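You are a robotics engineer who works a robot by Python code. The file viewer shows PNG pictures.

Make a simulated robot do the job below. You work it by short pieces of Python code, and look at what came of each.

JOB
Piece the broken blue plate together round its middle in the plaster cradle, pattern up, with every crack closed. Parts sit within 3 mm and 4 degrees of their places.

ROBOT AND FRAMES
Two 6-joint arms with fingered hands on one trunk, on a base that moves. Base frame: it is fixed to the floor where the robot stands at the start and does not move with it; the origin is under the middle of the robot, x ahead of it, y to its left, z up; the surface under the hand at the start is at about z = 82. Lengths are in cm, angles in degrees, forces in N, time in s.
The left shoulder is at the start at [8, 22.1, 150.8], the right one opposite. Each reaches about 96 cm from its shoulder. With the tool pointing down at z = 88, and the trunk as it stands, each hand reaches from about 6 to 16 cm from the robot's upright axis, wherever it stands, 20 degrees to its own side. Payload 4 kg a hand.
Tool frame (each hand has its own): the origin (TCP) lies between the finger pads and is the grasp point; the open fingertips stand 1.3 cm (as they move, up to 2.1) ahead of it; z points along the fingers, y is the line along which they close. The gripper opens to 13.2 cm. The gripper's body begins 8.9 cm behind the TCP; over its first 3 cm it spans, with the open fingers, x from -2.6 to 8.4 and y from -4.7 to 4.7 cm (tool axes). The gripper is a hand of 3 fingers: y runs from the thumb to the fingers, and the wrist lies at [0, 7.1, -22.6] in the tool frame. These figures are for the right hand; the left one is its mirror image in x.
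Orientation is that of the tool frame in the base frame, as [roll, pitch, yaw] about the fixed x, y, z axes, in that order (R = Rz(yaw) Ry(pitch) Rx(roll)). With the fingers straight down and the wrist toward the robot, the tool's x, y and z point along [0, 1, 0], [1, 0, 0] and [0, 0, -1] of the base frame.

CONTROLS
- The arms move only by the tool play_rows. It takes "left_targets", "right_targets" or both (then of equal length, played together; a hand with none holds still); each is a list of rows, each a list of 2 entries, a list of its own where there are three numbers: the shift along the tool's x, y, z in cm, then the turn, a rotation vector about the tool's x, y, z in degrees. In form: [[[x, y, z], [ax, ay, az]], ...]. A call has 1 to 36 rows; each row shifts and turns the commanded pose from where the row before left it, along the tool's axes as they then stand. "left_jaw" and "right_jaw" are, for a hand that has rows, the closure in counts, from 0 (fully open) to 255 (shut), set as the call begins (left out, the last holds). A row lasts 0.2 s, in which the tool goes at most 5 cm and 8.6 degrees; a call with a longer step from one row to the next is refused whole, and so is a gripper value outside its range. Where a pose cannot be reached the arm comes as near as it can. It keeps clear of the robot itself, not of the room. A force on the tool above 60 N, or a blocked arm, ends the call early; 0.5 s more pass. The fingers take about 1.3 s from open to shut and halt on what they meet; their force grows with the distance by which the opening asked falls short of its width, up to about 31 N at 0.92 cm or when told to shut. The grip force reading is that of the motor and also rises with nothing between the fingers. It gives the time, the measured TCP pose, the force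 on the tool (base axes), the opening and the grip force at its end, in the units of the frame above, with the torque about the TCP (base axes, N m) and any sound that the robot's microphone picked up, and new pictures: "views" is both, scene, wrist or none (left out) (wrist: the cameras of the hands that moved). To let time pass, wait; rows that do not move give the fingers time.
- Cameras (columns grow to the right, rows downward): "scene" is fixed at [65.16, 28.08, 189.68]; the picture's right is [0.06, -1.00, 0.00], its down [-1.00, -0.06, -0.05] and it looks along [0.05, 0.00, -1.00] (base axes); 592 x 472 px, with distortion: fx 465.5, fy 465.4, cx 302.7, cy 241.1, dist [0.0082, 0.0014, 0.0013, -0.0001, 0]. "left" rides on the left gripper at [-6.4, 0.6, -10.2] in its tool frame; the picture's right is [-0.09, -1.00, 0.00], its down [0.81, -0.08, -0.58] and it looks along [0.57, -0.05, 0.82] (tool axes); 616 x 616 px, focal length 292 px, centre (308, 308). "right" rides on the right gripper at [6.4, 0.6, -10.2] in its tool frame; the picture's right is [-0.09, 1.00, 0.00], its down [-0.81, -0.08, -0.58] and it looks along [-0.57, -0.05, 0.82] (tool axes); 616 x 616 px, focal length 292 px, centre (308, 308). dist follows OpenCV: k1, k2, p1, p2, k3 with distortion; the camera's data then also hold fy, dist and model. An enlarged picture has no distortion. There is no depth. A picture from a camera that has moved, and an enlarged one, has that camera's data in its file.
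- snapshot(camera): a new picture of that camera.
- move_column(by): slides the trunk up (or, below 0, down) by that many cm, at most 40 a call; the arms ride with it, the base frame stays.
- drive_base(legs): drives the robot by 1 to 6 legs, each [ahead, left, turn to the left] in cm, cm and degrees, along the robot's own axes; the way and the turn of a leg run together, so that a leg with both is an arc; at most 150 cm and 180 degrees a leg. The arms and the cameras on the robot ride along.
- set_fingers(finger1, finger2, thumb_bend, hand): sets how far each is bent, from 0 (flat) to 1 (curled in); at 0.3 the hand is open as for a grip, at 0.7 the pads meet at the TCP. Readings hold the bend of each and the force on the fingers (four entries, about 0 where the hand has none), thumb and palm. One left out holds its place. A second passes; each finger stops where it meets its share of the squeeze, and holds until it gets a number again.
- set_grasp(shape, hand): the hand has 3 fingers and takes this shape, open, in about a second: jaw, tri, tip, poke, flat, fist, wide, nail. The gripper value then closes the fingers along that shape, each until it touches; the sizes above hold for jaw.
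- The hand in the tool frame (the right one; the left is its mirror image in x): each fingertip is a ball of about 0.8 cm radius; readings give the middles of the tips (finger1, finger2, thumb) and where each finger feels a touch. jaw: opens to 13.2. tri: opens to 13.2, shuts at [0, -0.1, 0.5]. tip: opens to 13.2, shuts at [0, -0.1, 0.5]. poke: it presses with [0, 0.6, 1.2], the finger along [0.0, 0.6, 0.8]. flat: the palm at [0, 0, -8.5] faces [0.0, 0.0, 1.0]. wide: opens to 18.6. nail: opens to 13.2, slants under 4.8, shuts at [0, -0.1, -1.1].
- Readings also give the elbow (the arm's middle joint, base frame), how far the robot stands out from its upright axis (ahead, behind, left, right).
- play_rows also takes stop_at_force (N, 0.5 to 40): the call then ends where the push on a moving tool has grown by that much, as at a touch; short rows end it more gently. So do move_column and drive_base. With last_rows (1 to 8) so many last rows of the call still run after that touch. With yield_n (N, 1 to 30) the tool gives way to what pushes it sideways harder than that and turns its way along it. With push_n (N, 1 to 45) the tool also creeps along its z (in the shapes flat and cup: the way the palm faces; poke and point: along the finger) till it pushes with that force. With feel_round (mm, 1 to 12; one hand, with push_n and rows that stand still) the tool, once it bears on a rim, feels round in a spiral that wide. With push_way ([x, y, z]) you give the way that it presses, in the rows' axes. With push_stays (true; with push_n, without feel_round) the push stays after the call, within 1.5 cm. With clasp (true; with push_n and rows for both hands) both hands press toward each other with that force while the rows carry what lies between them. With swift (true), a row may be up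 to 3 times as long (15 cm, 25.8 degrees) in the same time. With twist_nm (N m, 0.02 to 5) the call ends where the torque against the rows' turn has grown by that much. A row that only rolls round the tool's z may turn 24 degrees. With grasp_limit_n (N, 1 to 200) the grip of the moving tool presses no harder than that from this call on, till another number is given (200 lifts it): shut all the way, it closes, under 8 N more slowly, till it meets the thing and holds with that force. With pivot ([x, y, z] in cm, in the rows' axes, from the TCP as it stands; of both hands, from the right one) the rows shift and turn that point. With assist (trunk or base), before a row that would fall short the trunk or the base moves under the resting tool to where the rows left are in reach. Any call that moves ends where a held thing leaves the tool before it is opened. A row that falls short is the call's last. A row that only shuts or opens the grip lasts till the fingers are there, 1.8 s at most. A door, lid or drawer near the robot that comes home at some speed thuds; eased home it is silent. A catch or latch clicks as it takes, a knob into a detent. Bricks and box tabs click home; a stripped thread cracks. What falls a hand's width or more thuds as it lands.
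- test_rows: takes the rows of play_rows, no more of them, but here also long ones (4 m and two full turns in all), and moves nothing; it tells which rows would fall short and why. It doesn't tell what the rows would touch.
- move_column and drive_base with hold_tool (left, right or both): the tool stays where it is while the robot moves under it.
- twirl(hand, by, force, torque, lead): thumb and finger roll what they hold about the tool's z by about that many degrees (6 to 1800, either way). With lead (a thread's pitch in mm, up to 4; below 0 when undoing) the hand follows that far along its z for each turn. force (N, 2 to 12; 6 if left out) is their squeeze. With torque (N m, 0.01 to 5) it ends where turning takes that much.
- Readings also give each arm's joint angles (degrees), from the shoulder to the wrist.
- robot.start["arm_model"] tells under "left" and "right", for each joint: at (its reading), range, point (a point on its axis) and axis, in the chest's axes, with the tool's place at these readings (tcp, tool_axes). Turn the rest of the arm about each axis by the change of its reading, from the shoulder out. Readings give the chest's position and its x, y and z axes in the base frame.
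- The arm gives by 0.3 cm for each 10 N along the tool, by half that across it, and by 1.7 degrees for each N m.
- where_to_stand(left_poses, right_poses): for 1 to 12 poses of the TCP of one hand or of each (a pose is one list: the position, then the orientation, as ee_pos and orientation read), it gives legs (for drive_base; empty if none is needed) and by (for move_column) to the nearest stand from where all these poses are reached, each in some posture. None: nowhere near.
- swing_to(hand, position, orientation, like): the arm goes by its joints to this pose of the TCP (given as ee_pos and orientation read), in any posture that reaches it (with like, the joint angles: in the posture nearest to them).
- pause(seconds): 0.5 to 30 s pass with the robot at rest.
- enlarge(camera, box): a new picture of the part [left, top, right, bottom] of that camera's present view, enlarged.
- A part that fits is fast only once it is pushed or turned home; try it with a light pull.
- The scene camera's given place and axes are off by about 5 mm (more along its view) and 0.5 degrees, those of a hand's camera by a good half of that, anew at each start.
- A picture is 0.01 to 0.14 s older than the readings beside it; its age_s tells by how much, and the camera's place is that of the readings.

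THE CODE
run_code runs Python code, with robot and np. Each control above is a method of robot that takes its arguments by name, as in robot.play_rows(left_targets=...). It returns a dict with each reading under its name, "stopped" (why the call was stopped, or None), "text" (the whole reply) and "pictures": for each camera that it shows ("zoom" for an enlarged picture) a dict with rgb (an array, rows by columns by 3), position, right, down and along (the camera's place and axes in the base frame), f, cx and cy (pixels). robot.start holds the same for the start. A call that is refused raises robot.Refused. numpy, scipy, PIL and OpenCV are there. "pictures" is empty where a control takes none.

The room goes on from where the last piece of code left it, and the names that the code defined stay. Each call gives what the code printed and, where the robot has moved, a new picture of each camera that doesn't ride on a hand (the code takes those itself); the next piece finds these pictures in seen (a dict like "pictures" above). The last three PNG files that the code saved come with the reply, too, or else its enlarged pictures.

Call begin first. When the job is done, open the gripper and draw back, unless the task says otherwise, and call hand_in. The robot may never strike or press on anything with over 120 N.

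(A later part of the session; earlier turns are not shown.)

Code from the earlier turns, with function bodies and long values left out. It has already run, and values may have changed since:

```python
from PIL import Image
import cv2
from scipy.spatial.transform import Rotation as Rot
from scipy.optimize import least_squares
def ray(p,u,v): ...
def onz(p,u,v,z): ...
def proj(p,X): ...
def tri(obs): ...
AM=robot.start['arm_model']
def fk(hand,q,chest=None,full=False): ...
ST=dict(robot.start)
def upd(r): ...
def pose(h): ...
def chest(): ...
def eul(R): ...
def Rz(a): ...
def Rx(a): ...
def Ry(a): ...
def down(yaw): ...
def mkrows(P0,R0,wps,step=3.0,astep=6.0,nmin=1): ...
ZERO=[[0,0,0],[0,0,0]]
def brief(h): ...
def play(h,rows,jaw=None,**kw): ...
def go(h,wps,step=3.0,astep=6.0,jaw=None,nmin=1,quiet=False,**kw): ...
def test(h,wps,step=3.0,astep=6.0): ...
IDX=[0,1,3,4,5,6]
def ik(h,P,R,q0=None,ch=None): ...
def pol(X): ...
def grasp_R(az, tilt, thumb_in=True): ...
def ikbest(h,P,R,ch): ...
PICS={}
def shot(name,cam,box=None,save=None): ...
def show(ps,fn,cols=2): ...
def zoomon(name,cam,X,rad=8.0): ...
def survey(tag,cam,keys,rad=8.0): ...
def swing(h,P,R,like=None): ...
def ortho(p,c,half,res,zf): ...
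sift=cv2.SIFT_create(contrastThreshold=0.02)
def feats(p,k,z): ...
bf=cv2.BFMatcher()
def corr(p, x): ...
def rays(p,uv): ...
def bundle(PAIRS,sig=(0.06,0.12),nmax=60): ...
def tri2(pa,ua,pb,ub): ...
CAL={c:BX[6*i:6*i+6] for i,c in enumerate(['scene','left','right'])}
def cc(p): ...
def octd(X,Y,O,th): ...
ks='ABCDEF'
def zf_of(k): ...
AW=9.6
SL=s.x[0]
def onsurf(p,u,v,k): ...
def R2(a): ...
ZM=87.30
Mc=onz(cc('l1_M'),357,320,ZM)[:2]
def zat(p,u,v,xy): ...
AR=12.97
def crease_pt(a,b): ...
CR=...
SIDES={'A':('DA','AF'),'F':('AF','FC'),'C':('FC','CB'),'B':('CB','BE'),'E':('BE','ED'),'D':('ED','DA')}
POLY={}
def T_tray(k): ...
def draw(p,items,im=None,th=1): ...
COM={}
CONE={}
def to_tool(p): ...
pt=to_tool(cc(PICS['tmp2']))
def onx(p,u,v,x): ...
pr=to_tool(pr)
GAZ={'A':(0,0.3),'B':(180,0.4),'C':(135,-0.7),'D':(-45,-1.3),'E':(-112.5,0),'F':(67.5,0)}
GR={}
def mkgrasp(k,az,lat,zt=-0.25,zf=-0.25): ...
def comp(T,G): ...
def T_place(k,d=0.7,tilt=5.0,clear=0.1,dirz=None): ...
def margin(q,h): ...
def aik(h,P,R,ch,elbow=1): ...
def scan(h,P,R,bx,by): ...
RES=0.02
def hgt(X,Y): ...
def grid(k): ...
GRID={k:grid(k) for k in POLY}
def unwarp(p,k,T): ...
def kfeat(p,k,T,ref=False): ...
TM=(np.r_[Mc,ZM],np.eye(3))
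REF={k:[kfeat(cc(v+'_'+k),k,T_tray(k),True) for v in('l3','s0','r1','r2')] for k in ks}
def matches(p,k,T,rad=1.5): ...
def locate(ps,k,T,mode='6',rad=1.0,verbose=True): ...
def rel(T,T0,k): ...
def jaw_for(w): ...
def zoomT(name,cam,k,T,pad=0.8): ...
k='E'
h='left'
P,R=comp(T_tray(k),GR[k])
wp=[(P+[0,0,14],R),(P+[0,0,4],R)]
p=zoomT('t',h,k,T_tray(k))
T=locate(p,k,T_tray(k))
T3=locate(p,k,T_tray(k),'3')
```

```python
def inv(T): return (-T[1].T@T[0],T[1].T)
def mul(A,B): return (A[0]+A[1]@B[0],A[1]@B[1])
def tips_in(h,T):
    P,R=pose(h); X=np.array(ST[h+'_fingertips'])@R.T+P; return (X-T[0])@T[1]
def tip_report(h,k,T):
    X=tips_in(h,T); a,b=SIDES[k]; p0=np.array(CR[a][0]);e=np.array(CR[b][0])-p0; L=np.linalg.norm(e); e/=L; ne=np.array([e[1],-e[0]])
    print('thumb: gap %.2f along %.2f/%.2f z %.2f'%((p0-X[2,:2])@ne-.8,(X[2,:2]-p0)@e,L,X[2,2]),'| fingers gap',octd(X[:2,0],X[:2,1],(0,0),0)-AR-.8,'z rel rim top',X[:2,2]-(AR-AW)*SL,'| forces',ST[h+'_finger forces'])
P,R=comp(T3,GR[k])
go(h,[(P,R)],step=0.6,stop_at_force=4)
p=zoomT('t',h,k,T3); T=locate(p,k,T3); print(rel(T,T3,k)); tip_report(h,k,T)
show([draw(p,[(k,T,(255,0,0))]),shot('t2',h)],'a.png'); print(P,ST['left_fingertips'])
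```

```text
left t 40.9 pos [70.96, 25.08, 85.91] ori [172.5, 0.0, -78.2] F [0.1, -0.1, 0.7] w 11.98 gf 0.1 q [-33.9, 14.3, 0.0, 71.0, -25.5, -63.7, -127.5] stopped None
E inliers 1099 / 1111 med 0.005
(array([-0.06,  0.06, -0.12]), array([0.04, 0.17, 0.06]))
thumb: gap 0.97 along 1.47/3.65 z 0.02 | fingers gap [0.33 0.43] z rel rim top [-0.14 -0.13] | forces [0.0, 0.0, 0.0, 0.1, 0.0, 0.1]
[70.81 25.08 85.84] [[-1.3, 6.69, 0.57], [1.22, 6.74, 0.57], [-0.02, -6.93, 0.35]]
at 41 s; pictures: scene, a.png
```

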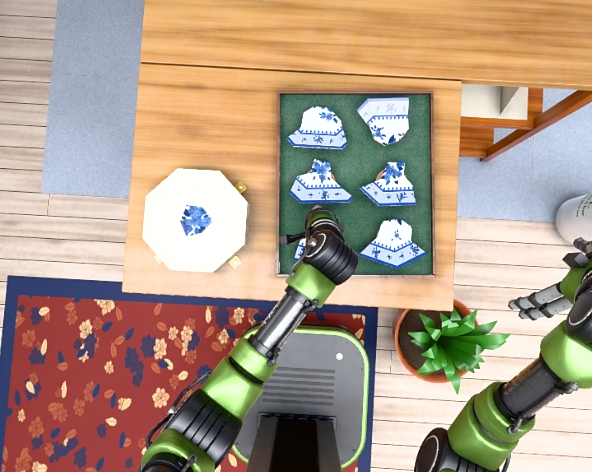

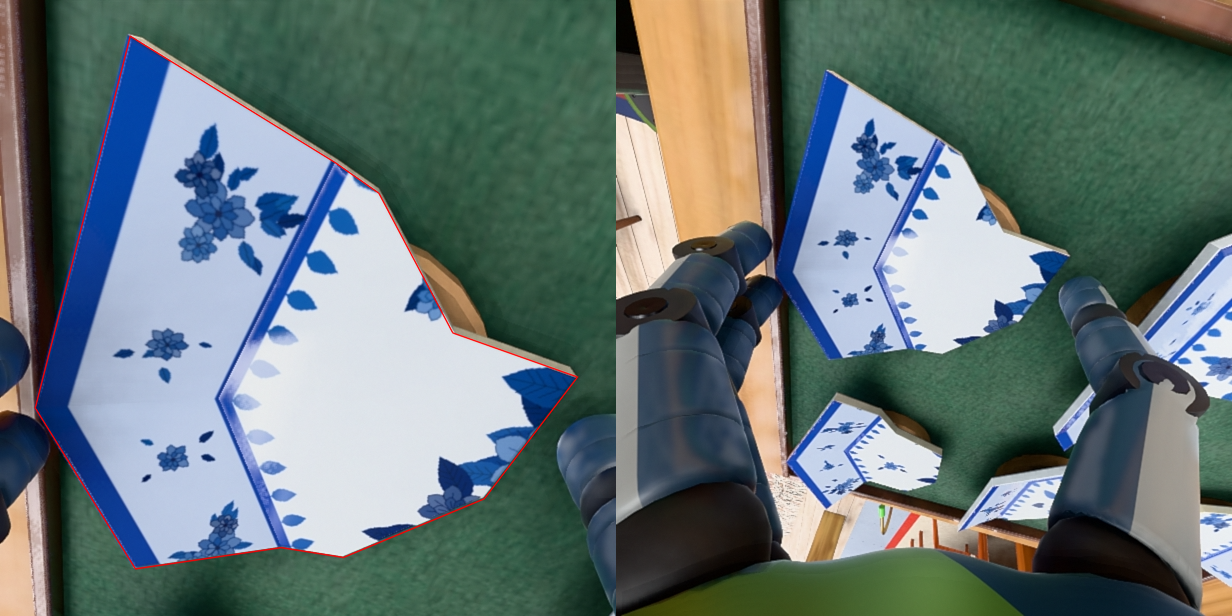

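```python
P,R=comp(T,GR[k]); P=P+R[:,1]*0.08+[0,0,-0.05]
go(h,[(P,R)],step=0.3)
p=zoomT('t',h,k,T); T=locate(p,k,T); tip_report(h,k,T)
r=play(h,[ZERO]*4,jaw=255,grasp_limit_n=6); brief(h); print(r['text'])
p=zoomT('t',h,k,T); T2=locate(p,k,T); print(rel(T2,T,k)); tip_report(h,k,T2)
show([draw(p,[(k,T2,(255,0,0))]),shot('t2',h)],'a.png')
```

```text
left t 41.9 pos [70.5, 25.05, 85.58] ori [172.0, -0.1, -78.7] F [-0.6, 0.5, 0.5] w 11.98 gf 0.1 q [-33.8, 14.0, 0.0, 71.2, -24.7, -63.4, -128.2] stopped None
E inliers 1114 / 1122 med 0.005
thumb: gap 0.54 along 1.54/3.65 z -0.36 | fingers gap [0.76 0.76] z rel rim top [-0.37 -0.36] | forces [0.0, 0.0, 0.0, 0.0, 0.1, 0.1]
left t 43.6 pos [70.39, 25.03, 85.54] ori [172.1, 0.0, -78.6] F [0.3, -0.4, -0.6] w 10.33 gf 6.1 q [-33.8, 14.1, 0.0, 71.0, -24.9, -63.4, -128.0] stopped None
t: 43.6
left_ee_pos: [70.39, 25.03, 85.54]
left_orientation: [172.1, 0.0, -78.6]
left_contact_force: [0.3, -0.4, -0.6]
left_mean force: [0.06, -0.26, -0.01]
left_moment: [0.0, -0.02, 0.01]
left_grip_width: 10.33
left_grip_force: 6.1
left_shape: jaw
left_bend: [0.39, 0.38, 0.39]
left_finger forces: [2.6, 3.2, 0.0, 0.0, 5.6, 0.0]
left_fingertips: [[-1.23, 6.03, 0.58], [1.24, 6.11, 0.55], [-0.08, -5.97, 0.31]]
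left_touch: [[-0.86, 5.42, 0.33], [0.82, 5.62, 0.3], [-0.17, -5.26, 0.52]]
left_joint angles: [-33.8, 14.1, 0.0, 71.0, -24.9, -63.4, -128.0]
left_elbow: [38.47, 43.15, 115.32]
right_ee_pos: [65.94, -12.06, 111.85]
right_orientation: [179.9, 0.2, -129.8]
right_contact_force: [0.2, 0.3, -0.9]
right_mean force: [0.02, -0.2, -0.04]
right_moment: [-0.02, 0.03, 0.01]
right_grip_width: 13.19
right_grip_force: 0.1
right_shape: jaw
right_bend: [0.3, 0.3, 0.3]
right_finger forces: [0.1, 0.1, 0.0, 0.1, 0.0, 0.1]
right_fingertips: [[1.19, 7.36, 0.57], [-1.18, 7.38, 0.54], [-0.07, -7.46, 0.38]]
right_joint angles: [22.8, 5.3, 0.0, 127.4, -10.9, -93.8, -167.2]
right_elbow: [34.56, 3.55, 113.74]
left joints allow a turn about the tool's z of: [30.0, -100.0]
trunk travel left (down, up): [-76.1, 7.9]
robot x, y, heading: [19.82, 27.98, 0.1]
stands out: [59.1, 29.0, 31.9, 47.3]
chest position: [20.21, 27.95, 151.16]
chest axes: [[1.0, 0.0029, -0.0021], [-0.0029, 1.0, 0.0009], [0.0021, -0.0009, 1.0]]
E inliers 1130 / 1138 med 0.005
(array([-0.24,  0.07,  0.02]), array([0.01, 0.13, 0.65]))
thumb: gap -0.23 along 1.87/3.65 z -0.22 | fingers gap [-0.    0.13] z rel rim top [-0.55 -0.51] | forces [2.6, 3.2, 0.0, 0.0, 5.6, 0.0]
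at 44 s; pictures: scene, a.png
```

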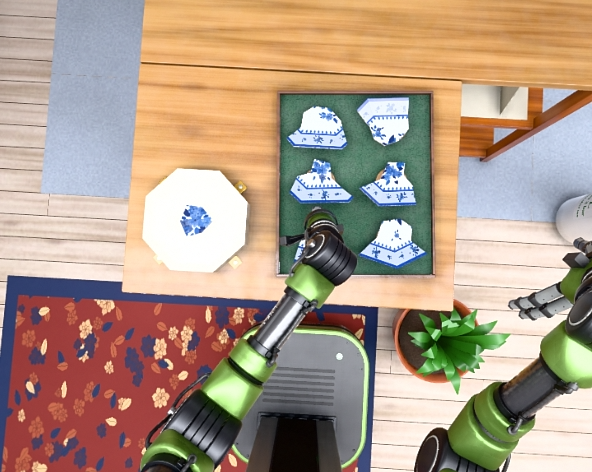

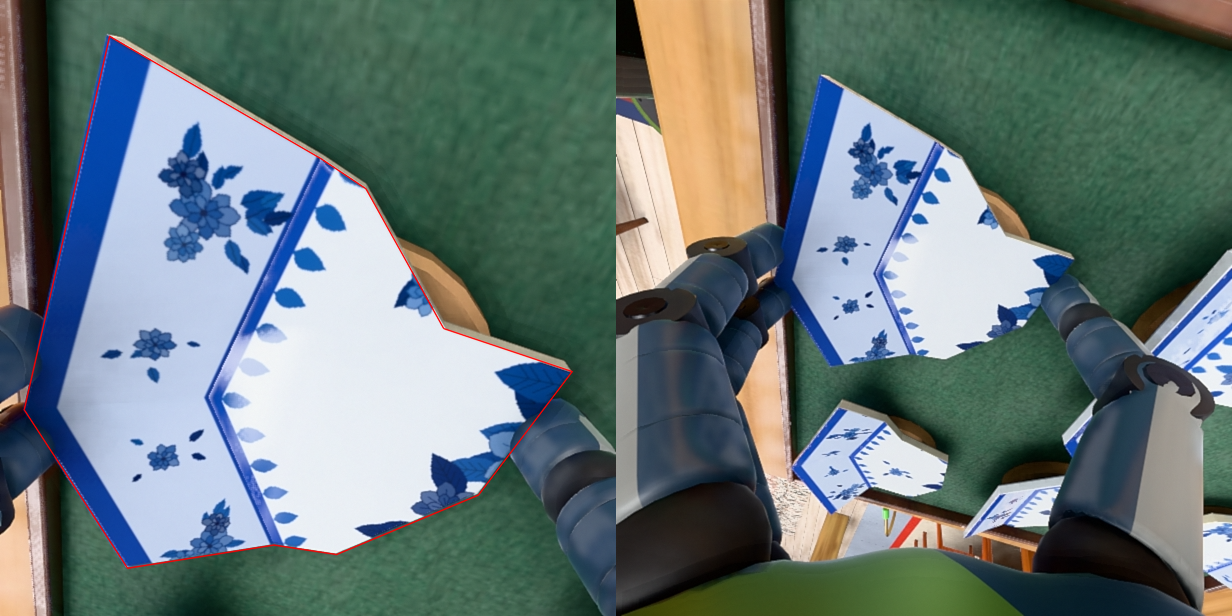

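```python
def inhand(h,k,H,show_it=False,name='t'):
    T=mul(pose(h),H); p=zoomT(name,h,k,T); T2=locate(p,k,T)
    H2=mul(inv(pose(h)),T2); print('in-hand change',rel(H2,H,k)); tip_report(h,k,T2)
    return H2,p,T2
H=mul(inv(pose(h)),T2)
P,R=pose(h); go(h,[(P+[0,0,1.2],R)],step=0.4)
H,p,T=inhand(h,k,H)
upd(robot.pause(seconds=3)); H,p,T=inhand(h,k,H); print(ST['left_contact_force'],ST.get('left_mean force'),ST['left_touch'])
show([draw(p,[(k,T,(255,0,0))]),shot('t2',h)],'a.png')
```

```text
left t 44.8 pos [70.51, 25.06, 86.83] ori [172.1, -0.1, -78.6] F [0.4, 0.5, -0.9] w 10.33 gf 6.2 q [-33.8, 13.7, 0.0, 73.5, -24.4, -65.4, -128.9] stopped None
E inliers 1093 / 1110 med 0.005
in-hand change (array([0.18, 0.19, 0.04]), array([-0.03,  0.67, -0.15]))
thumb: gap -0.09 along 1.66/3.65 z -0.20 | fingers gap [-0.12 -0.12] z rel rim top [-0.53 -0.52] | forces [2.7, 3.2, 0.1, 0.1, 5.5, 0.0]
E inliers 1070 / 1088 med 0.005
in-hand change (array([ 0.  , -0.01,  0.02]), array([-0.04,  0.05,  0.02]))
thumb: gap -0.09 along 1.66/3.65 z -0.18 | fingers gap [-0.11 -0.12] z rel rim top [-0.52 -0.51] | forces [2.7, 3.3, 0.0, 0.0, 5.4, 0.0]
[-0.6, 0.1, -1.1] [0.0, -0.15, -1.05] [[-0.8, 5.41, 0.25], [0.91, 5.5, 0.33], [-0.22, -5.25, 0.46]]
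at 48 s; pictures: scene, a.png
```

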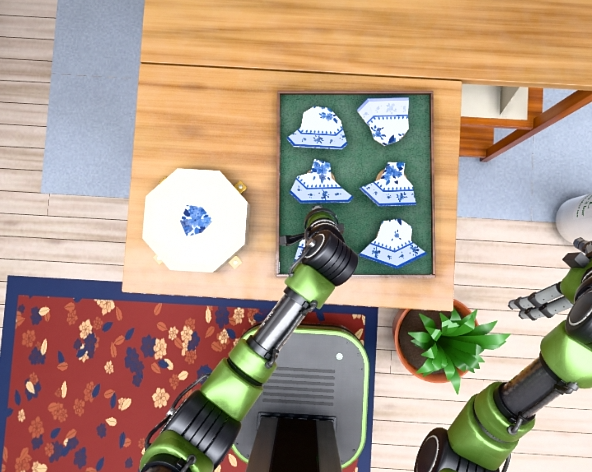

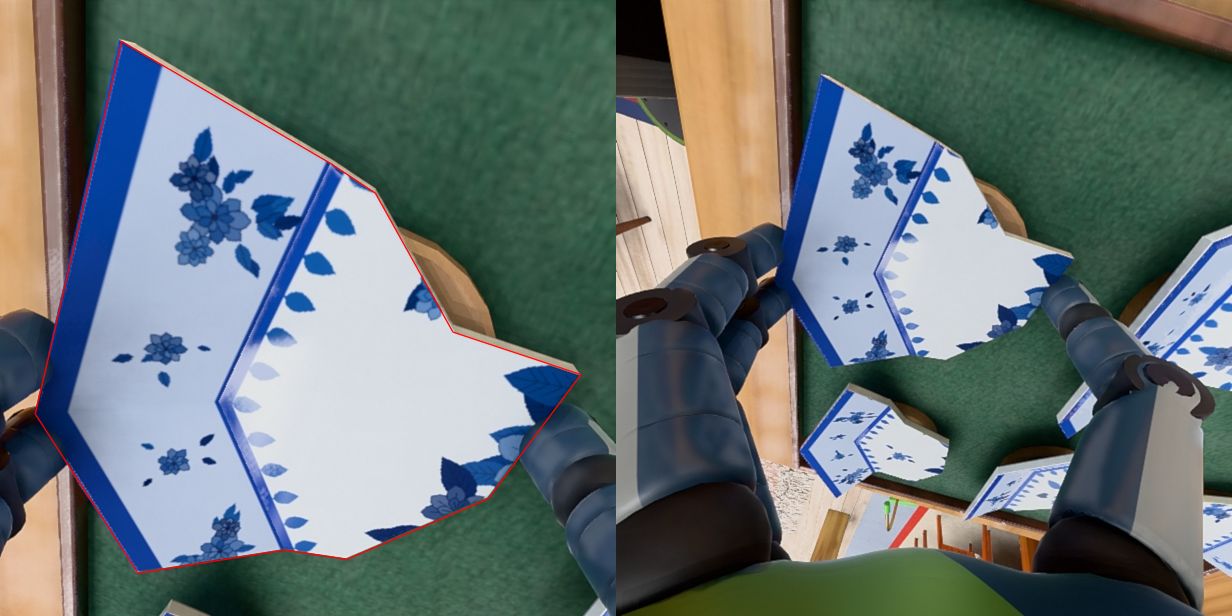

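```python
print(list(robot.snapshot(camera='left').keys()))
def refresh(): upd(robot.pause(seconds=0.5))
refresh()
CT={}
for c_ in('left','right'):
    p=corr(robot.snapshot(camera=c_)['pictures'][c_],np.zeros(6)); C=(p['position'],np.c_[p['right'],p['down'],p['along']])
    CT[c_]=mul(inv(pose(c_)),C); print(CT[c_])
def toolpose_of(name):
    p=corr(PICS[name],np.zeros(6)); return mul((p['position'],np.c_[p['right'],p['down'],p['along']]),inv(CT[p['cam']]))
UND={}
for kk in ks:
    P_,m_,_=GRID[kk]; X=P_[::8,::8][m_[::8,::8]>0]; UND[kk]=np.vstack([X,POLY[kk]])-[0,0,.5]
def clearance(k,T):
    X=UND[k]@T[1].T+T[0]; d=octd(X[:,0],X[:,1],Mc,0); ok=d<11.2
    return (X[ok,2]-(ZM-.5+np.maximum(0,d[ok]-AW)*SL)).min()
def target(h,k,H,d=0.7,cl_thumb=0.1,cl=0.1,az=None):
    az=np.mean(CONE[k]) if az is None else az; u=np.array([np.cos(np.radians(az)),np.sin(np.radians(az)),0])
    th=inv(H); th=th[0]+th[1]@np.array(ST[h+'_fingertips'][2])
    best=None
    for tilt in np.arange(0,10,.1):
        R=Rot.from_rotvec(GR[k]['R'][:,0]*np.radians(tilt)).as_matrix()
        Pt=np.r_[Mc,ZM]+th*[1,1,0]+d*u+[0,0,.8+cl_thumb]; T=(Pt-R@th,R)
        if clearance(k,T)<cl: break
        best=(T,tilt)
    return best
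H,p,T=inhand(h,k,H)
Tt,tilt=target(h,k,H); print(tilt,rel(Tt,TM,k))
Pp,Rp=mul(Tt,inv(H)); P,R=pose(h)
wp=[(np.r_[P[:2],96],R),(np.r_[Pp[:2],96],Rp),(Pp+[0,0,3],Rp)]
print(test(h,wp+[(Pp,Rp)])); go(h,wp,step=1.5,astep=4); refresh()
H,p,T=inhand(h,k,H)
pm=zoomT('m',h,'M',TM); Tm=locate(pm,'M',TM); print(rel(Tm,TM,'M'))
show([draw(pm,[('M',TM,(255,0,0))]),shot('t2',h)],'a.png')
```

```text
['stopped', 'text', 'taken', 'pictures']
(array([ -6.32,   0.58, -10.13]), array([[-0.09,  0.82,  0.57],
       [-1.  , -0.08, -0.05],
       [ 0.  , -0.57,  0.82]]))
(array([  6.49,   0.67, -10.15]), array([[-0.09, -0.82, -0.57],
       [ 1.  , -0.08, -0.06],
       [ 0.  , -0.57,  0.82]]))
E inliers 1136 / 1148 med 0.005
in-hand change (array([ 0., -0., -0.]), array([ 0.02,  0.  , -0.  ]))
thumb: gap -0.09 along 1.66/3.65 z -0.19 | fingers gap [-0.11 -0.12] z rel rim top [-0.52 -0.5 ] | forces [2.7, 3.2, 0.1, 0.1, 5.5, 0.0]
4.2 (array([-0.33, -0.62,  0.61]), array([ 3.88, -1.61,  0.  ]))
every row is in reach
left fingertips at the last pose, as now bent (base frame): [[67.0, 39.7, 88.6], [69.2, 38.6, 88.7], [72.9, 50.2, 88.1]]
left t 53.7 pos [70.49, 44.81, 91.9] ori [176.5, 1.0, -23.8] F [0.4, 0.7, 0.3] w 10.31 gf 6.7 q [-15.0, 5.8, 0.0, 91.8, -36.3, -91.5, -102.2] stopped None
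E inliers 1117 / 1122 med 0.005
in-hand change (array([-0.05, -0.07, -0.06]), array([-0.04,  0.29, -0.17]))
thumb: gap -0.15 along 1.75/3.65 z -0.24 | fingers gap [-0.06 -0.03] z rel rim top [-0.57 -0.57] | forces [2.8, 3.2, 0.1, 0.0, 5.3, 0.1]
M inliers 1425 / 1446 med 0.005
(array([-0.08,  0.04, -0.12]), array([-0.09,  0.2 , -0.03]))
at 54 s; pictures: scene, a.png
```

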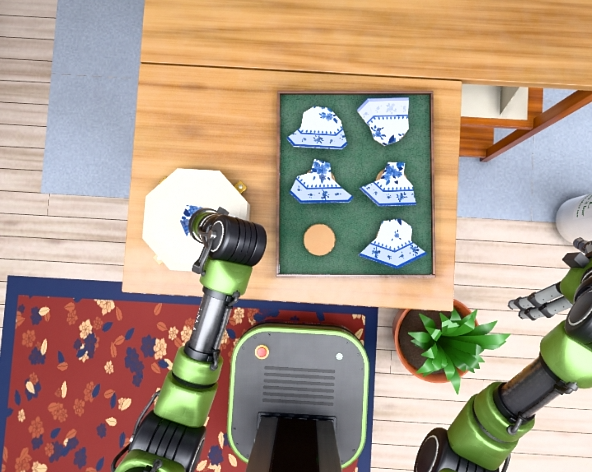

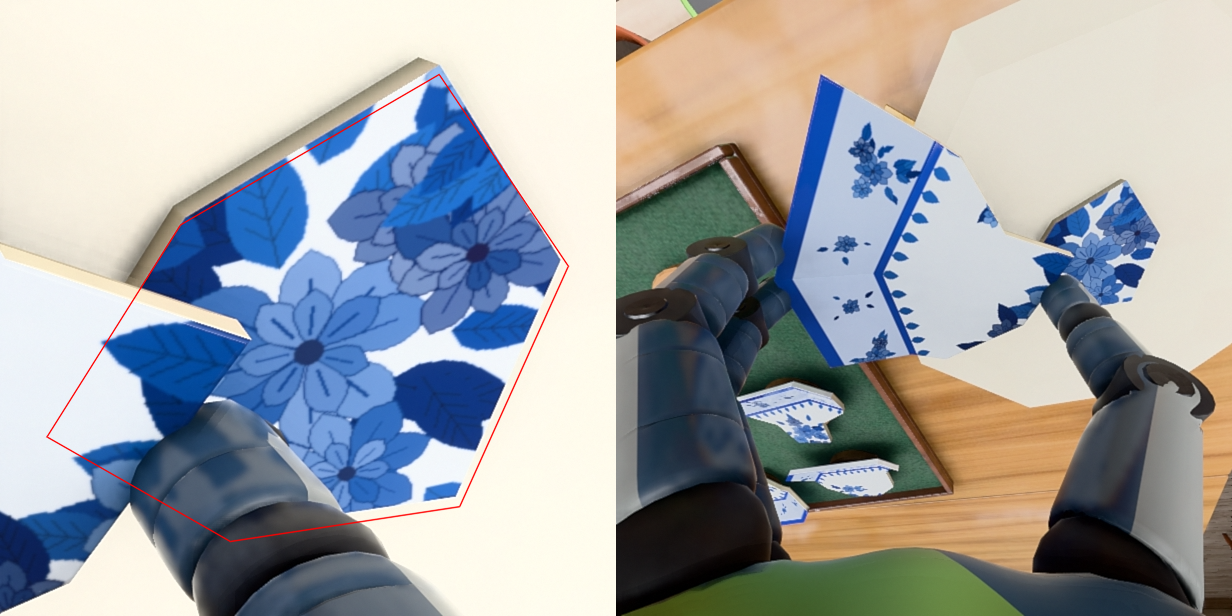

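```python
def measure(h,k,H):
    refresh()
    T=mul(pose(h),H); p=zoomT('t',h,k,T); T=locate(p,k,T,verbose=False)
    pm=zoomT('m',h,'M',TM); Tm=locate(pm,'M',TM,verbose=False)
    H=mul(inv(toolpose_of('t')),T)
    if Tm is None: Tm=TM
    # keep the middle level, use its place and turn
    yaw=np.degrees(Rot.from_matrix(Tm[1]).as_rotvec()[2]); piv=np.r_[GR[k]['Pt'][:2]*.3,0]
    Tm2=(Tm[0]+Tm[1]@piv-Rz(yaw)@piv,Rz(yaw))
    Tw=mul(mul(TM,inv(Tm2)),T)
    return H,Tw,p,Tm
def servo(h,k,H,dz=0,step=0.4,**kw):
    H,Tw,p,Tm=measure(h,k,H)
    Tt,tilt=target(h,k,H,**kw); print('now vs target',rel(Tw,Tt,k),'tilt',round(tilt,1),'M err',rel(Tm,TM,'M'))
    P0,R0=mul(Tw,inv(H)); P1,R1=mul(Tt,inv(H))
    rows=mkrows(P0,R0,[(P1+[0,0,dz],R1)],step,2.0)
    play(h,rows,stop_at_force=3); brief(h)
    return H
def status(h,k,H,**kw):
    H,Tw,p,Tm=measure(h,k,H); Tt,tilt=target(h,k,H,**kw)
    P0,R0=mul(Tw,inv(H)); tz=(P0+R0@np.array(ST[h+'_fingertips'][2]))[2]-.8-ZM
    print('vs target',rel(Tw,Tt,k),'clear',clearance(k,Tw).round(2),'thumb clear',tz.round(2),'F',ST.get(h+'_mean force'),ST[h+'_finger forces'])
    return H,Tw,p
H=servo(h,k,H,0.8)
H=servo(h,k,H,0.0,step=0.25)
H,Tw,p=status(h,k,H)
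show([PICS['m'],shot('t2',h)],'a.png')
```

```text
now vs target (array([0.16, 0.12, 3.2 ]), array([ 0.21, -0.06, -0.11])) tilt 3.9 M err (array([-0.07,  0.04, -0.11]), array([-0.09,  0.2 , -0.03]))
left t 56.6 pos [70.31, 44.56, 89.55] ori [176.2, 0.8, -23.2] F [-0.7, 0.5, -1.3] w 10.31 gf 6.5 q [-15.0, 5.7, 0.0, 87.9, -35.9, -88.6, -99.4] stopped None
now vs target (array([ 0.  , -0.05,  0.78]), array([-0.19, -0.12,  0.4 ])) tilt 3.9 M err (array([-0.08,  0.1 , -0.08]), array([-0.08,  0.07,  0.03]))
left t 58.3 pos [70.33, 44.73, 88.66] ori [176.2, 1.0, -23.8] F [0.0, 0.1, -0.1] w 10.31 gf 6.1 q [-14.9, 5.6, 0.0, 86.7, -35.9, -87.3, -99.1] stopped None
vs target (array([-0.05, -0.  ,  0.02]), array([-0.06, -0.16, -0.12])) clear 0.1 thumb clear 0.12 F [0.08, 0.1, -0.21] [2.8, 3.1, 0.0, 0.0, 6.0, 0.1]
at 59 s; pictures: scene, a.png
```

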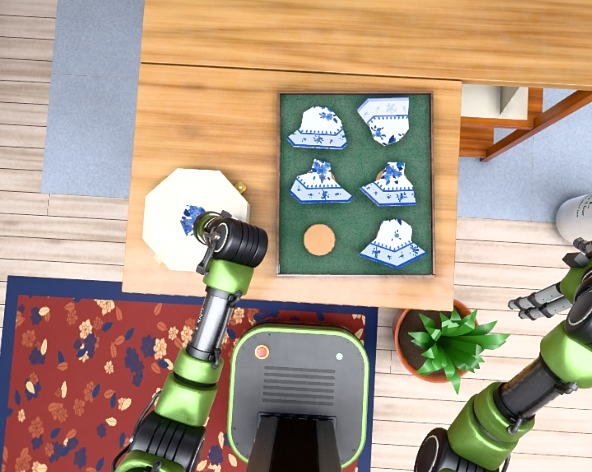

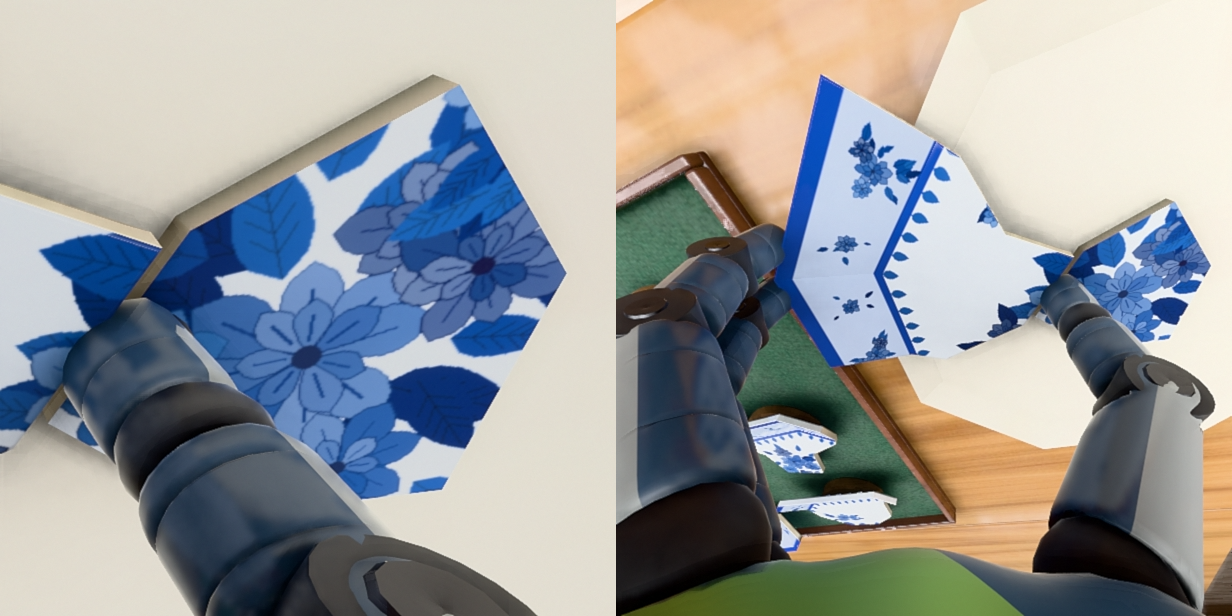

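```python
r=play(h,[ZERO]*3,jaw=jaw_for(GR[k]['w']+0.9)); brief(h); print([l_ for l_ in r['text'].split('\n') if 'sound' in l_ or 'hear' in l_ or 'micro' in l_])
def placed(h,k,Tg,name='t'):
    refresh()
    pm=zoomT('m',h,'M',TM); Tm=locate(pm,'M',TM,verbose=False)
    p=zoomT(name,h,k,Tg); T=locate(p,k,Tg,rad=1.5)
    Tw=mul(mul(TM,inv(Tm)),T); print(k,'vs home',rel(Tw,TM,k),'clear',clearance(k,Tw).round(2),'M',rel(Tm,TM,'M'))
    return Tw,p,T
Tg=(Tw[0]*[1,1,0]+[0,0,ZM],np.eye(3))
Tw,p,T=placed(h,k,Tg)
CUR={k:Tw}
show([draw(p,[(k,T,(255,0,0))]),shot('t2',h)],'a.png')
```

```text
left t 60.5 pos [70.32, 44.72, 88.68] ori [176.2, 1.0, -23.8] F [-0.6, -0.2, 0.3] w 11.57 gf 0.0 q [-14.9, 5.6, 0.0, 86.7, -35.9, -87.3, -99.1] stopped None
[]
E inliers 1130 / 1136 med 0.005
E vs home (array([-0.  ,  0.08, -0.01]), array([-0.08, -0.04, -0.1 ])) clear -0.02 M (array([-0.01,  0.06, -0.12]), array([-0.  ,  0.07,  0.08]))
at 61 s; pictures: scene, a.png
```

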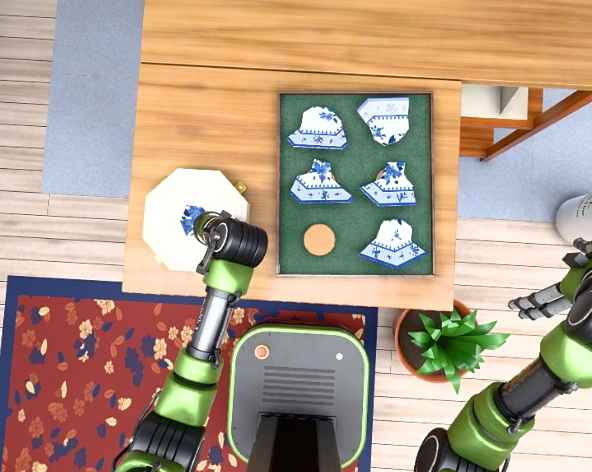

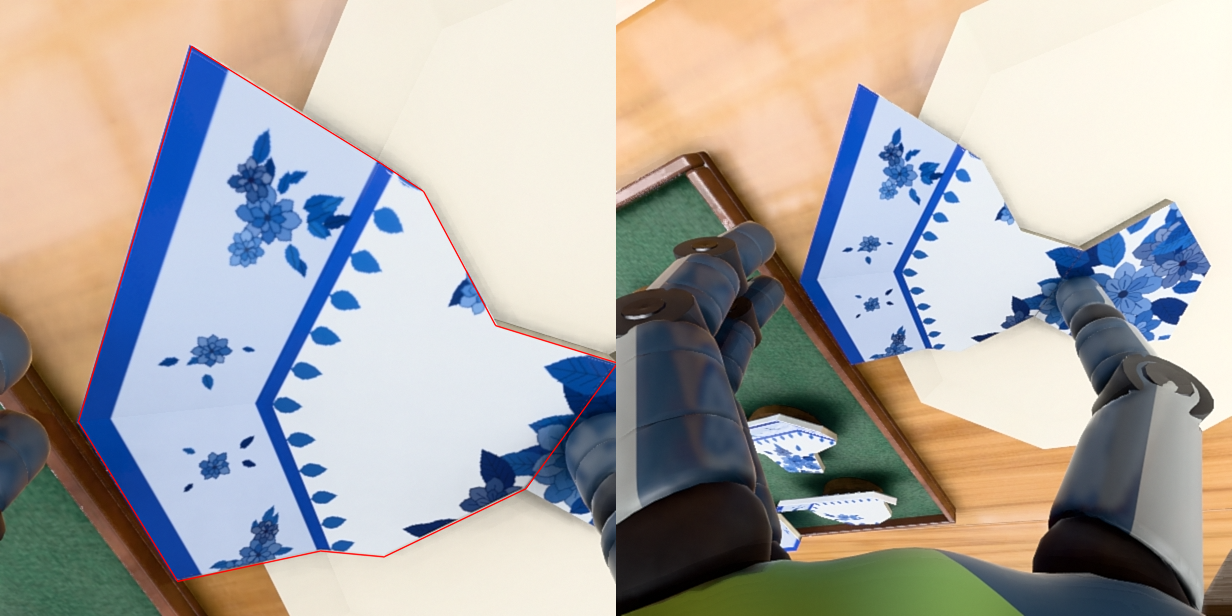

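```python
P,R=pose(h); go(h,[(P+[0,0,2],R)],step=.5); go(h,[(P+[0,0,10],R)],step=2)
k='D'; P,R=comp(T_tray(k),GR[k])
wp=[([72,22,98],R)]; print(test(h,wp)); go(h,wp)
wp=[([66,-24,114],down(135))]; print(test('right',wp)); go('right',wp)
def column_to(z,hold=None):
    a=dict(by=float(z-ST['chest position'][2])); 
    if hold: a['hold_tool']=hold
    r=upd(robot.move_column(**a)); print('column',r['stopped'],ST['chest position'],ST['left_ee_pos'],ST['right_ee_pos'])
column_to(128,'both')
print(test(h,[(P+[0,0,10],R),(P,R)]))
def scene_check(keys,fn='a.png'):
    p=cc(shot('sc_now','scene',[124,160,272,280])); out={}
    for kk in keys:
        T=locate(p,kk,CUR.get(kk,TM),verbose=False,mode='3')
        if T is not None: out[kk]=T; print(kk,rel(T,TM,kk))
    Image.fromarray(cv2.resize(p['rgb'],None,fx=1.6,fy=1.6,interpolation=cv2.INTER_CUBIC)).save(fn); return out
CUR['E']=TM
scene_check('ME')
```

```text
left t 62.2 pos [70.31, 44.71, 90.81] ori [176.2, 1.0, -23.8] F [-0.2, 0.2, 0.9] w 11.57 gf 0.1 q [-15.0, 5.6, 0.0, 90.1, -35.9, -90.0, -101.1] stopped None
left t 63.5 pos [70.22, 44.79, 98.64] ori [176.2, 0.9, -23.8] F [-0.5, -0.2, 0.6] w 11.57 gf 0.0 q [-15.0, 6.6, 0.0, 101.9, -36.5, -100.4, -108.7] stopped None
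every row is in reach
left fingertips at the last pose, as now bent (base frame): [[65.4, 22.5, 98.3], [65.6, 20.1, 98.3], [78.7, 22.5, 96.5]]
left t 66.3 pos [72.07, 21.94, 97.9] ori [171.6, 0.5, -85.0] F [0.3, 0.0, 0.4] w 11.57 gf 0.1 q [-35.6, 18.3, 0.0, 85.7, -20.5, -79.6, -140.3] stopped None
right hand would fall short: row 5 (row 5: joint 6 at its end (1 is at the shoulder); short by 2.6 cm and 1.0 degrees; no clear posture reaches the last pose from here; it does with the base -10.0 cm ahead and 0.0 to the left; it does with the tool turned by [-11.0, -11.0, 0.0] degrees about the base axes; with assist the robot looks for a place from which the rows are in reach)
right fingertips at the last pose, as now bent (base frame): [[59.9, -19.3, 113.7], [61.6, -17.6, 113.7], [71.3, -29.0, 113.9]]
right t 68.4 pos [66.12, -21.29, 113.78] ori [-179.8, 0.1, -134.6] F [0.6, 0.2, -0.5] w 13.19 gf 0.0 q [34.3, 13.2, 0.0, 120.6, -6.5, -93.9, -172.3] stopped None
column None [20.27, 27.87, 148.06] [72.12, 21.9, 97.94] [66.4, -21.2, 113.69]
left hand would fall short: row 7, 8, 9, 10, 11 (row 7: the arm is stretched; short by 1.0 cm and 0.0 degrees; the last pose is in reach with the trunk moved by -15.0 cm; with assist the robot looks for a place from which the rows are in reach)
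left fingertips at the last pose, as now bent (base frame): [[78.4, 9.8, 86.3], [78.6, 7.5, 86.3], [91.7, 9.9, 84.5]]
M (array([-0., -0.,  0.]), array([0.  , 0.  , 0.01]))
E (array([-0.01,  0.08,  0.  ]), array([ 0.  ,  0.  , -0.12]))
at 69 s; pictures: scene, a.png
```

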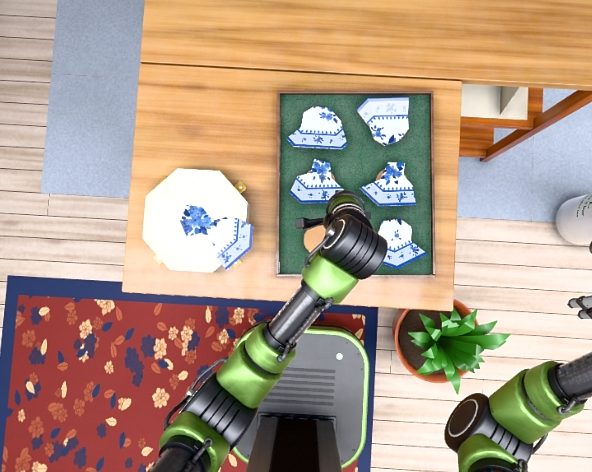

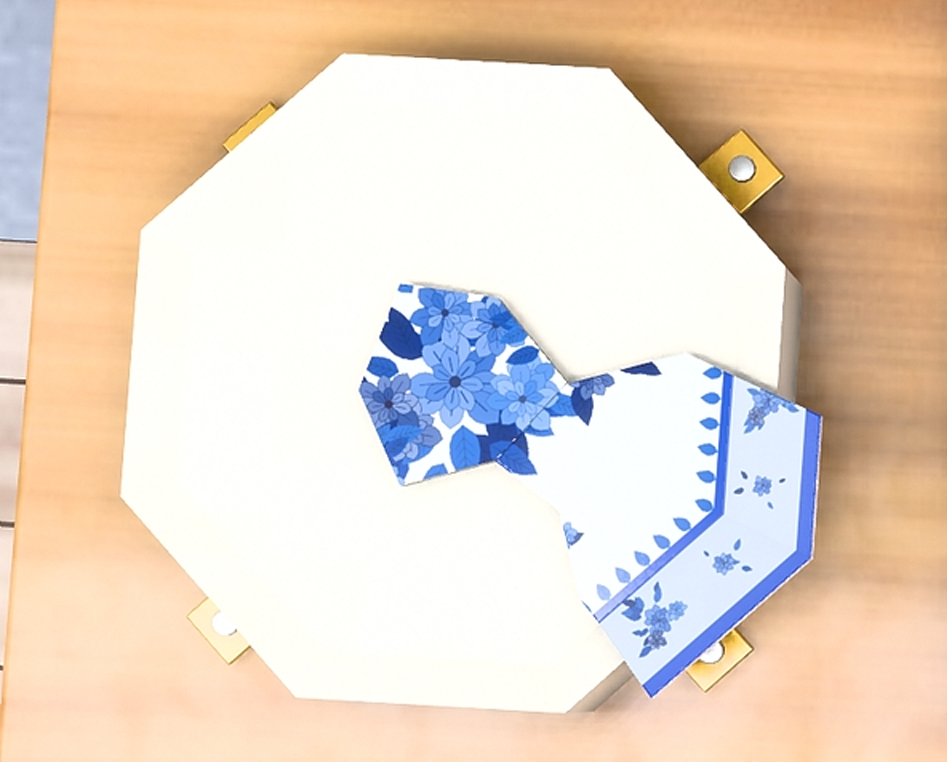

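```python
print(ST['right_elbow'])
column_to(128,'left')
def hover(h,k,extra=1.2,T0=None):
    T0=T0 or T_tray(k); P,R=comp(T0,GR[k])
    wp=[(P+[0,0,10],R),(P+[0,0,3.5],R)]
    t=test(h,wp+[(P,R)]); print(t.split('\n')[0])
    if 'every row' not in t: return None
    go(h,wp,step=2,jaw=jaw_for(GR[k]['w']+extra)); refresh()
    p=zoomT('t',h,k,T0); T=locate(p,k,T0); print(rel(T,T0,k))
    return T
def align(h,k,T,dz=0,step=0.5):
    refresh(); p=zoomT('t',h,k,T); T=locate(p,k,T,verbose=False)
    P0,R0=toolpose_of('t'); P,R=comp(T,GR[k])
    tp=np.array(ST[h+'_fingertips']); mid=(tp[:2].mean(0)+tp[2])/2
    P=P-R@(mid-[0,0,.48])
    play(h,mkrows(P0,R0,[(P+[0,0,dz],R)],step,2),stop_at_force=4); brief(h)
    return T
def look(h,k,T):
    refresh(); p=zoomT('t',h,k,T); T=locate(p,k,T,verbose=False)
    H=mul(inv(toolpose_of('t')),T); tip_report(h,k,mul(pose(h),H)); return T,H,p
T=hover(h,k)
if T is not None:
    T=align(h,k,T,1.2); T=align(h,k,T,0,0.3); T,H,p=look(h,k,T)
    show([draw(p,[(k,T,(255,0,0))]),shot('t2',h)],'a.png')
```

```text
[39.67, -1.94, 112.85]
column None [20.33, 27.87, 127.88] [72.1, 21.9, 97.95] [66.24, -21.08, 93.77]
every row is in reach
left t 76.4 pos [84.97, 9.22, 89.29] ori [171.8, 0.0, -85.0] F [1.1, -0.4, 0.4] w 11.32 gf 0.0 q [-37.9, 55.2, 0.0, 46.5, -21.5, -78.0, -137.1] stopped None
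D inliers 1868 / 1892 med 0.005
(array([ 0.01, -0.02, -0.12]), array([0.11, 0.1 , 0.04]))
left t 78.9 pos [84.93, 9.18, 86.97] ori [171.7, 0.1, -84.3] F [0.1, 0.3, 0.4] w 11.32 gf 0.0 q [-38.0, 54.9, 0.0, 43.4, -22.0, -75.0, -135.3] stopped None
left t 81.1 pos [84.81, 9.29, 85.8] ori [171.6, 0.2, -84.9] F [-0.1, -0.6, 0.3] w 11.32 gf 0.0 q [-37.9, 54.6, 0.0, 41.9, -22.0, -73.3, -135.2] stopped None
thumb: gap 0.69 along 1.21/3.85 z -0.29 | fingers gap [0.72 0.64] z rel rim top [-0.18 -0.16] | forces [0.0, 0.0, 0.0, 0.1, 0.0, 0.0]
at 82 s; pictures: scene, a.png
```

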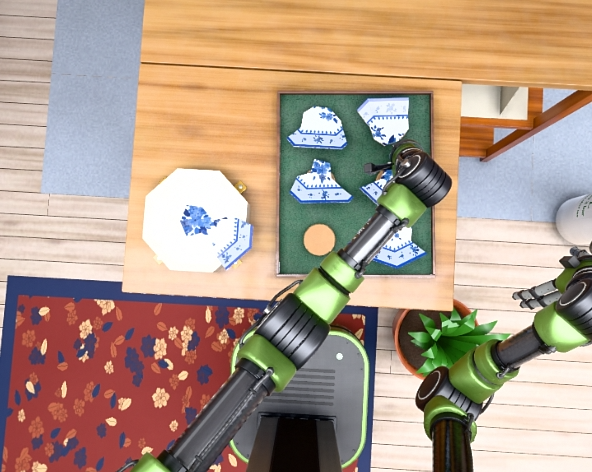

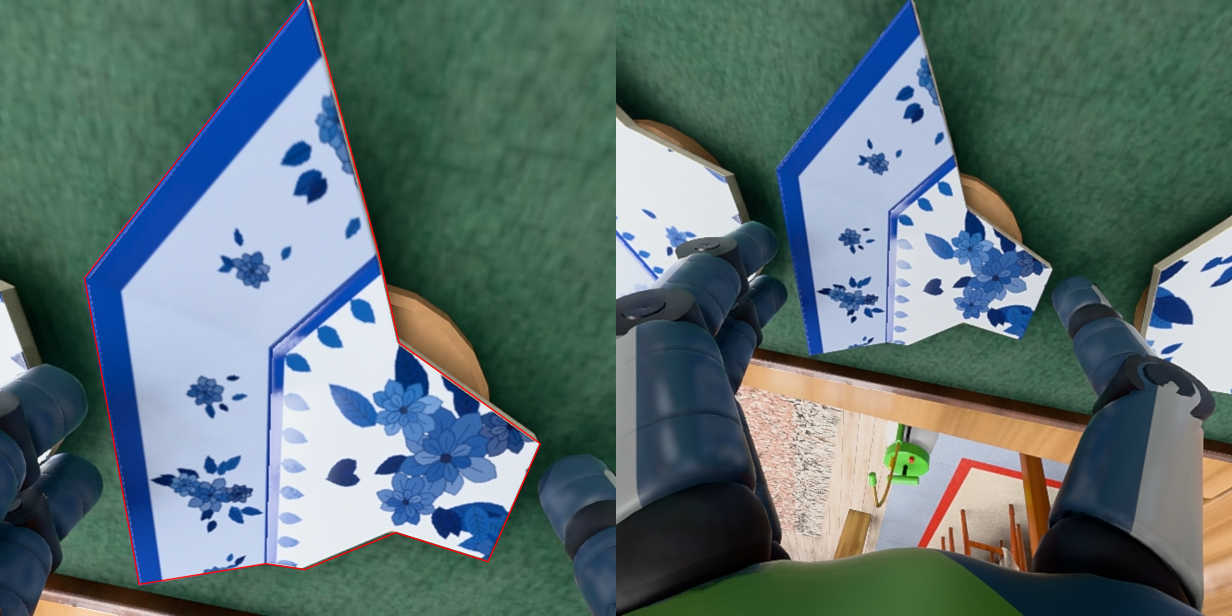

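```python
def grab(h,k,T):
    r=play(h,[ZERO]*4,jaw=255,grasp_limit_n=6); brief(h)
    T2,H,p=look(h,k,T); print('moved by closing',rel(T2,T,k))
    return T2,H,p
def holdcheck(h,k,H):
    T,H2,p=look(h,k,mul(pose(h),H)); print('in-hand change',rel(H2,H,k),ST.get(h+'_mean force')); return T,H2,p
T,H,p=grab(h,k,T)
P,R=pose(h); go(h,[(P+[0,0,1.2],R)],step=0.4)
T,H,p=holdcheck(h,k,H); upd(robot.pause(seconds=2)); T,H,p=holdcheck(h,k,H)
show([draw(p,[(k,T,(255,0,0))]),shot('t2',h)],'a.png')
```

```text
left t 83.5 pos [84.84, 9.27, 85.8] ori [171.6, 0.2, -84.9] F [0.8, 0.0, 0.9] w 9.77 gf 5.5 q [-37.9, 54.7, 0.0, 41.8, -22.0, -73.2, -135.1] stopped None
thumb: gap 0.04 along 1.27/3.85 z -0.07 | fingers gap [-0.18 -0.13] z rel rim top [-0.4  -0.24] | forces [2.5, 3.0, 0.0, 0.0, 5.7, 0.0]
moved by closing (array([-0.12,  0.  ,  0.  ]), array([ 0.01, -0.01, -0.  ]))
left t 85.8 pos [85.0, 9.27, 86.86] ori [171.7, 0.1, -84.9] F [0.0, 0.2, -0.6] w 9.78 gf 5.7 q [-37.9, 54.7, 0.0, 43.7, -21.8, -75.1, -135.9] stopped None
thumb: gap 0.05 along 1.27/3.85 z -0.06 | fingers gap [-0.19 -0.13] z rel rim top [-0.35 -0.25] | forces [2.5, 2.9, 0.1, 0.2, 5.6, 0.0]
in-hand change (array([0.02, 0.  , 0.04]), array([ 0.02,  1.46, -0.01])) [0.05, -0.04, -1.3]
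thumb: gap 0.04 along 1.27/3.85 z -0.06 | fingers gap [-0.19 -0.13] z rel rim top [-0.35 -0.25] | forces [2.5, 2.9, 0.0, 0.0, 5.7, 0.0]
in-hand change (array([ 0., -0.,  0.]), array([-0.,  0., -0.])) [0.42, -0.27, -1.43]
at 89 s; pictures: scene, a.png
```

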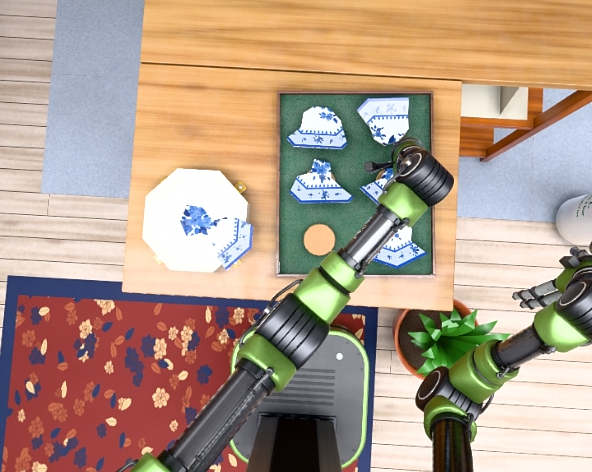

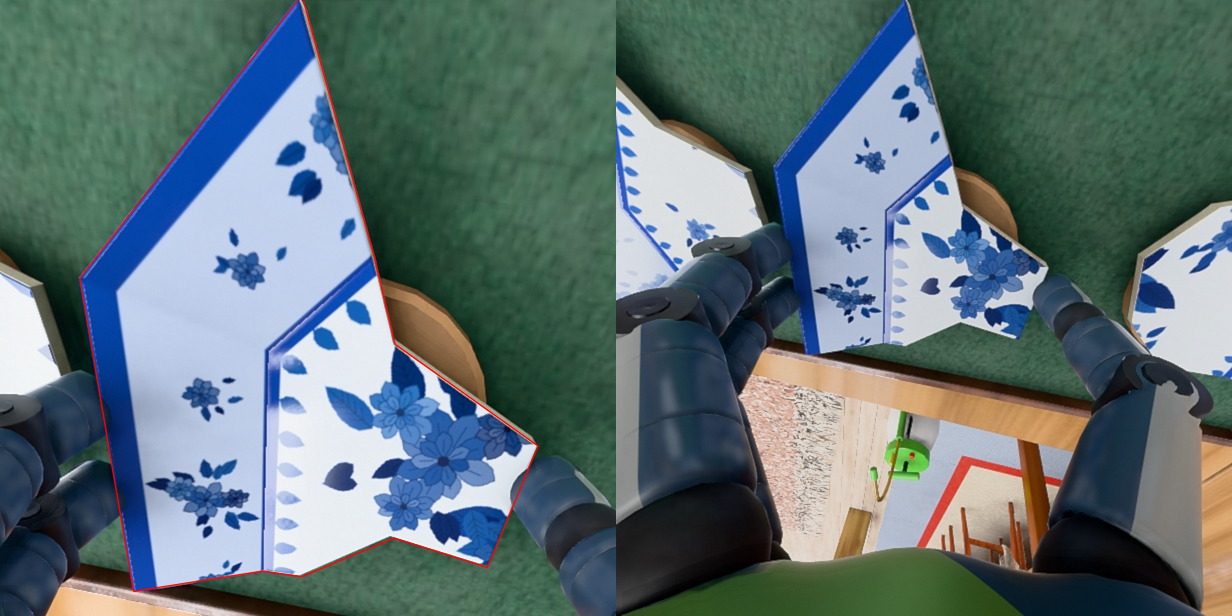

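```python
P,R=pose(h); go(h,[(np.r_[P[:2],94],R)],step=1.5)
Rm=Rz(50)@R
wp=[([76,30,94],Rm)]; print(test(h,wp).split('\n')[0]); go(h,wp,step=1.5,astep=4)
column_to(156,'left')
T,H,p=holdcheck(h,k,H)
KW=dict(d=0.7,az=-55)
Tt,tilt=target(h,k,H,**KW); Pp,Rp=mul(Tt,inv(H)); print(tilt,Pp)
wp=[(np.r_[Pp[:2],93.5],Rp),(Pp+[0,0,3],Rp)]
t=test(h,wp+[(Pp,Rp)]); print(t)
if 'every row' in t:
    go(h,wp,step=1.5,astep=4); H,Tw,p=status(h,k,H,**KW)
    show([PICS['m'],shot('t2',h)],'a.png')
```

```text
left t 90.3 pos [84.86, 9.29, 94.17] ori [171.7, 0.1, -84.9] F [0.0, 0.0, -0.2] w 9.78 gf 6.2 q [-38.0, 56.8, 0.0, 51.7, -21.1, -84.5, -139.6] stopped None
left hand would fall short: row 8, 9 (row 8: joint 5 at its end (1 is at the shoulder); short by 1.4 cm and 3.0 degrees; the last pose is in reach with the trunk moved by 5.0 cm; with assist the robot looks for a place from which the rows are in reach)
left t 93.5 pos [77.63, 26.45, 94.06] ori [171.5, -0.1, -43.8] F [0.4, -0.7, -0.7] w 9.78 gf 5.8 q [-29.4, 35.0, 0.0, 93.3, -34.0, -114.8, -122.9] stopped None
column None [20.36, 27.97, 155.51] [77.72, 26.41, 93.89] [66.25, -21.1, 121.68]
thumb: gap 0.05 along 1.27/3.85 z -0.00 | fingers gap [-0.18 -0.12] z rel rim top [-0.34 -0.27] | forces [2.6, 2.8, 0.1, 0.0, 5.4, 0.0]
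in-hand change (array([ 0.02, -0.  ,  0.03]), array([-0.31,  0.86, -0.04])) [-0.04, 0.34, -0.96]
3.2 [78.91 45.88 89.01]
every row is in reach
left fingertips at the last pose, as now bent (base frame): [[82.0, 40.9, 89.0], [83.7, 42.6, 89.0], [74.8, 49.9, 88.2]]
left t 104.5 pos [78.59, 46.06, 92.11] ori [175.3, 2.5, 44.8] F [0.7, 0.1, -1.0] w 9.72 gf 6.0 q [-7.5, 31.0, 0.0, 48.1, -20.1, -108.3, -39.9] stopped None
vs target (array([-0.26,  0.14,  3.15]), array([-0.68,  0.23,  0.05])) clear 3.33 thumb clear 3.2 F [0.15, -0.22, -1.1] [2.3, 2.9, 0.1, 0.0, 5.1, 0.0]
at 105 s; pictures: scene, a.png
```

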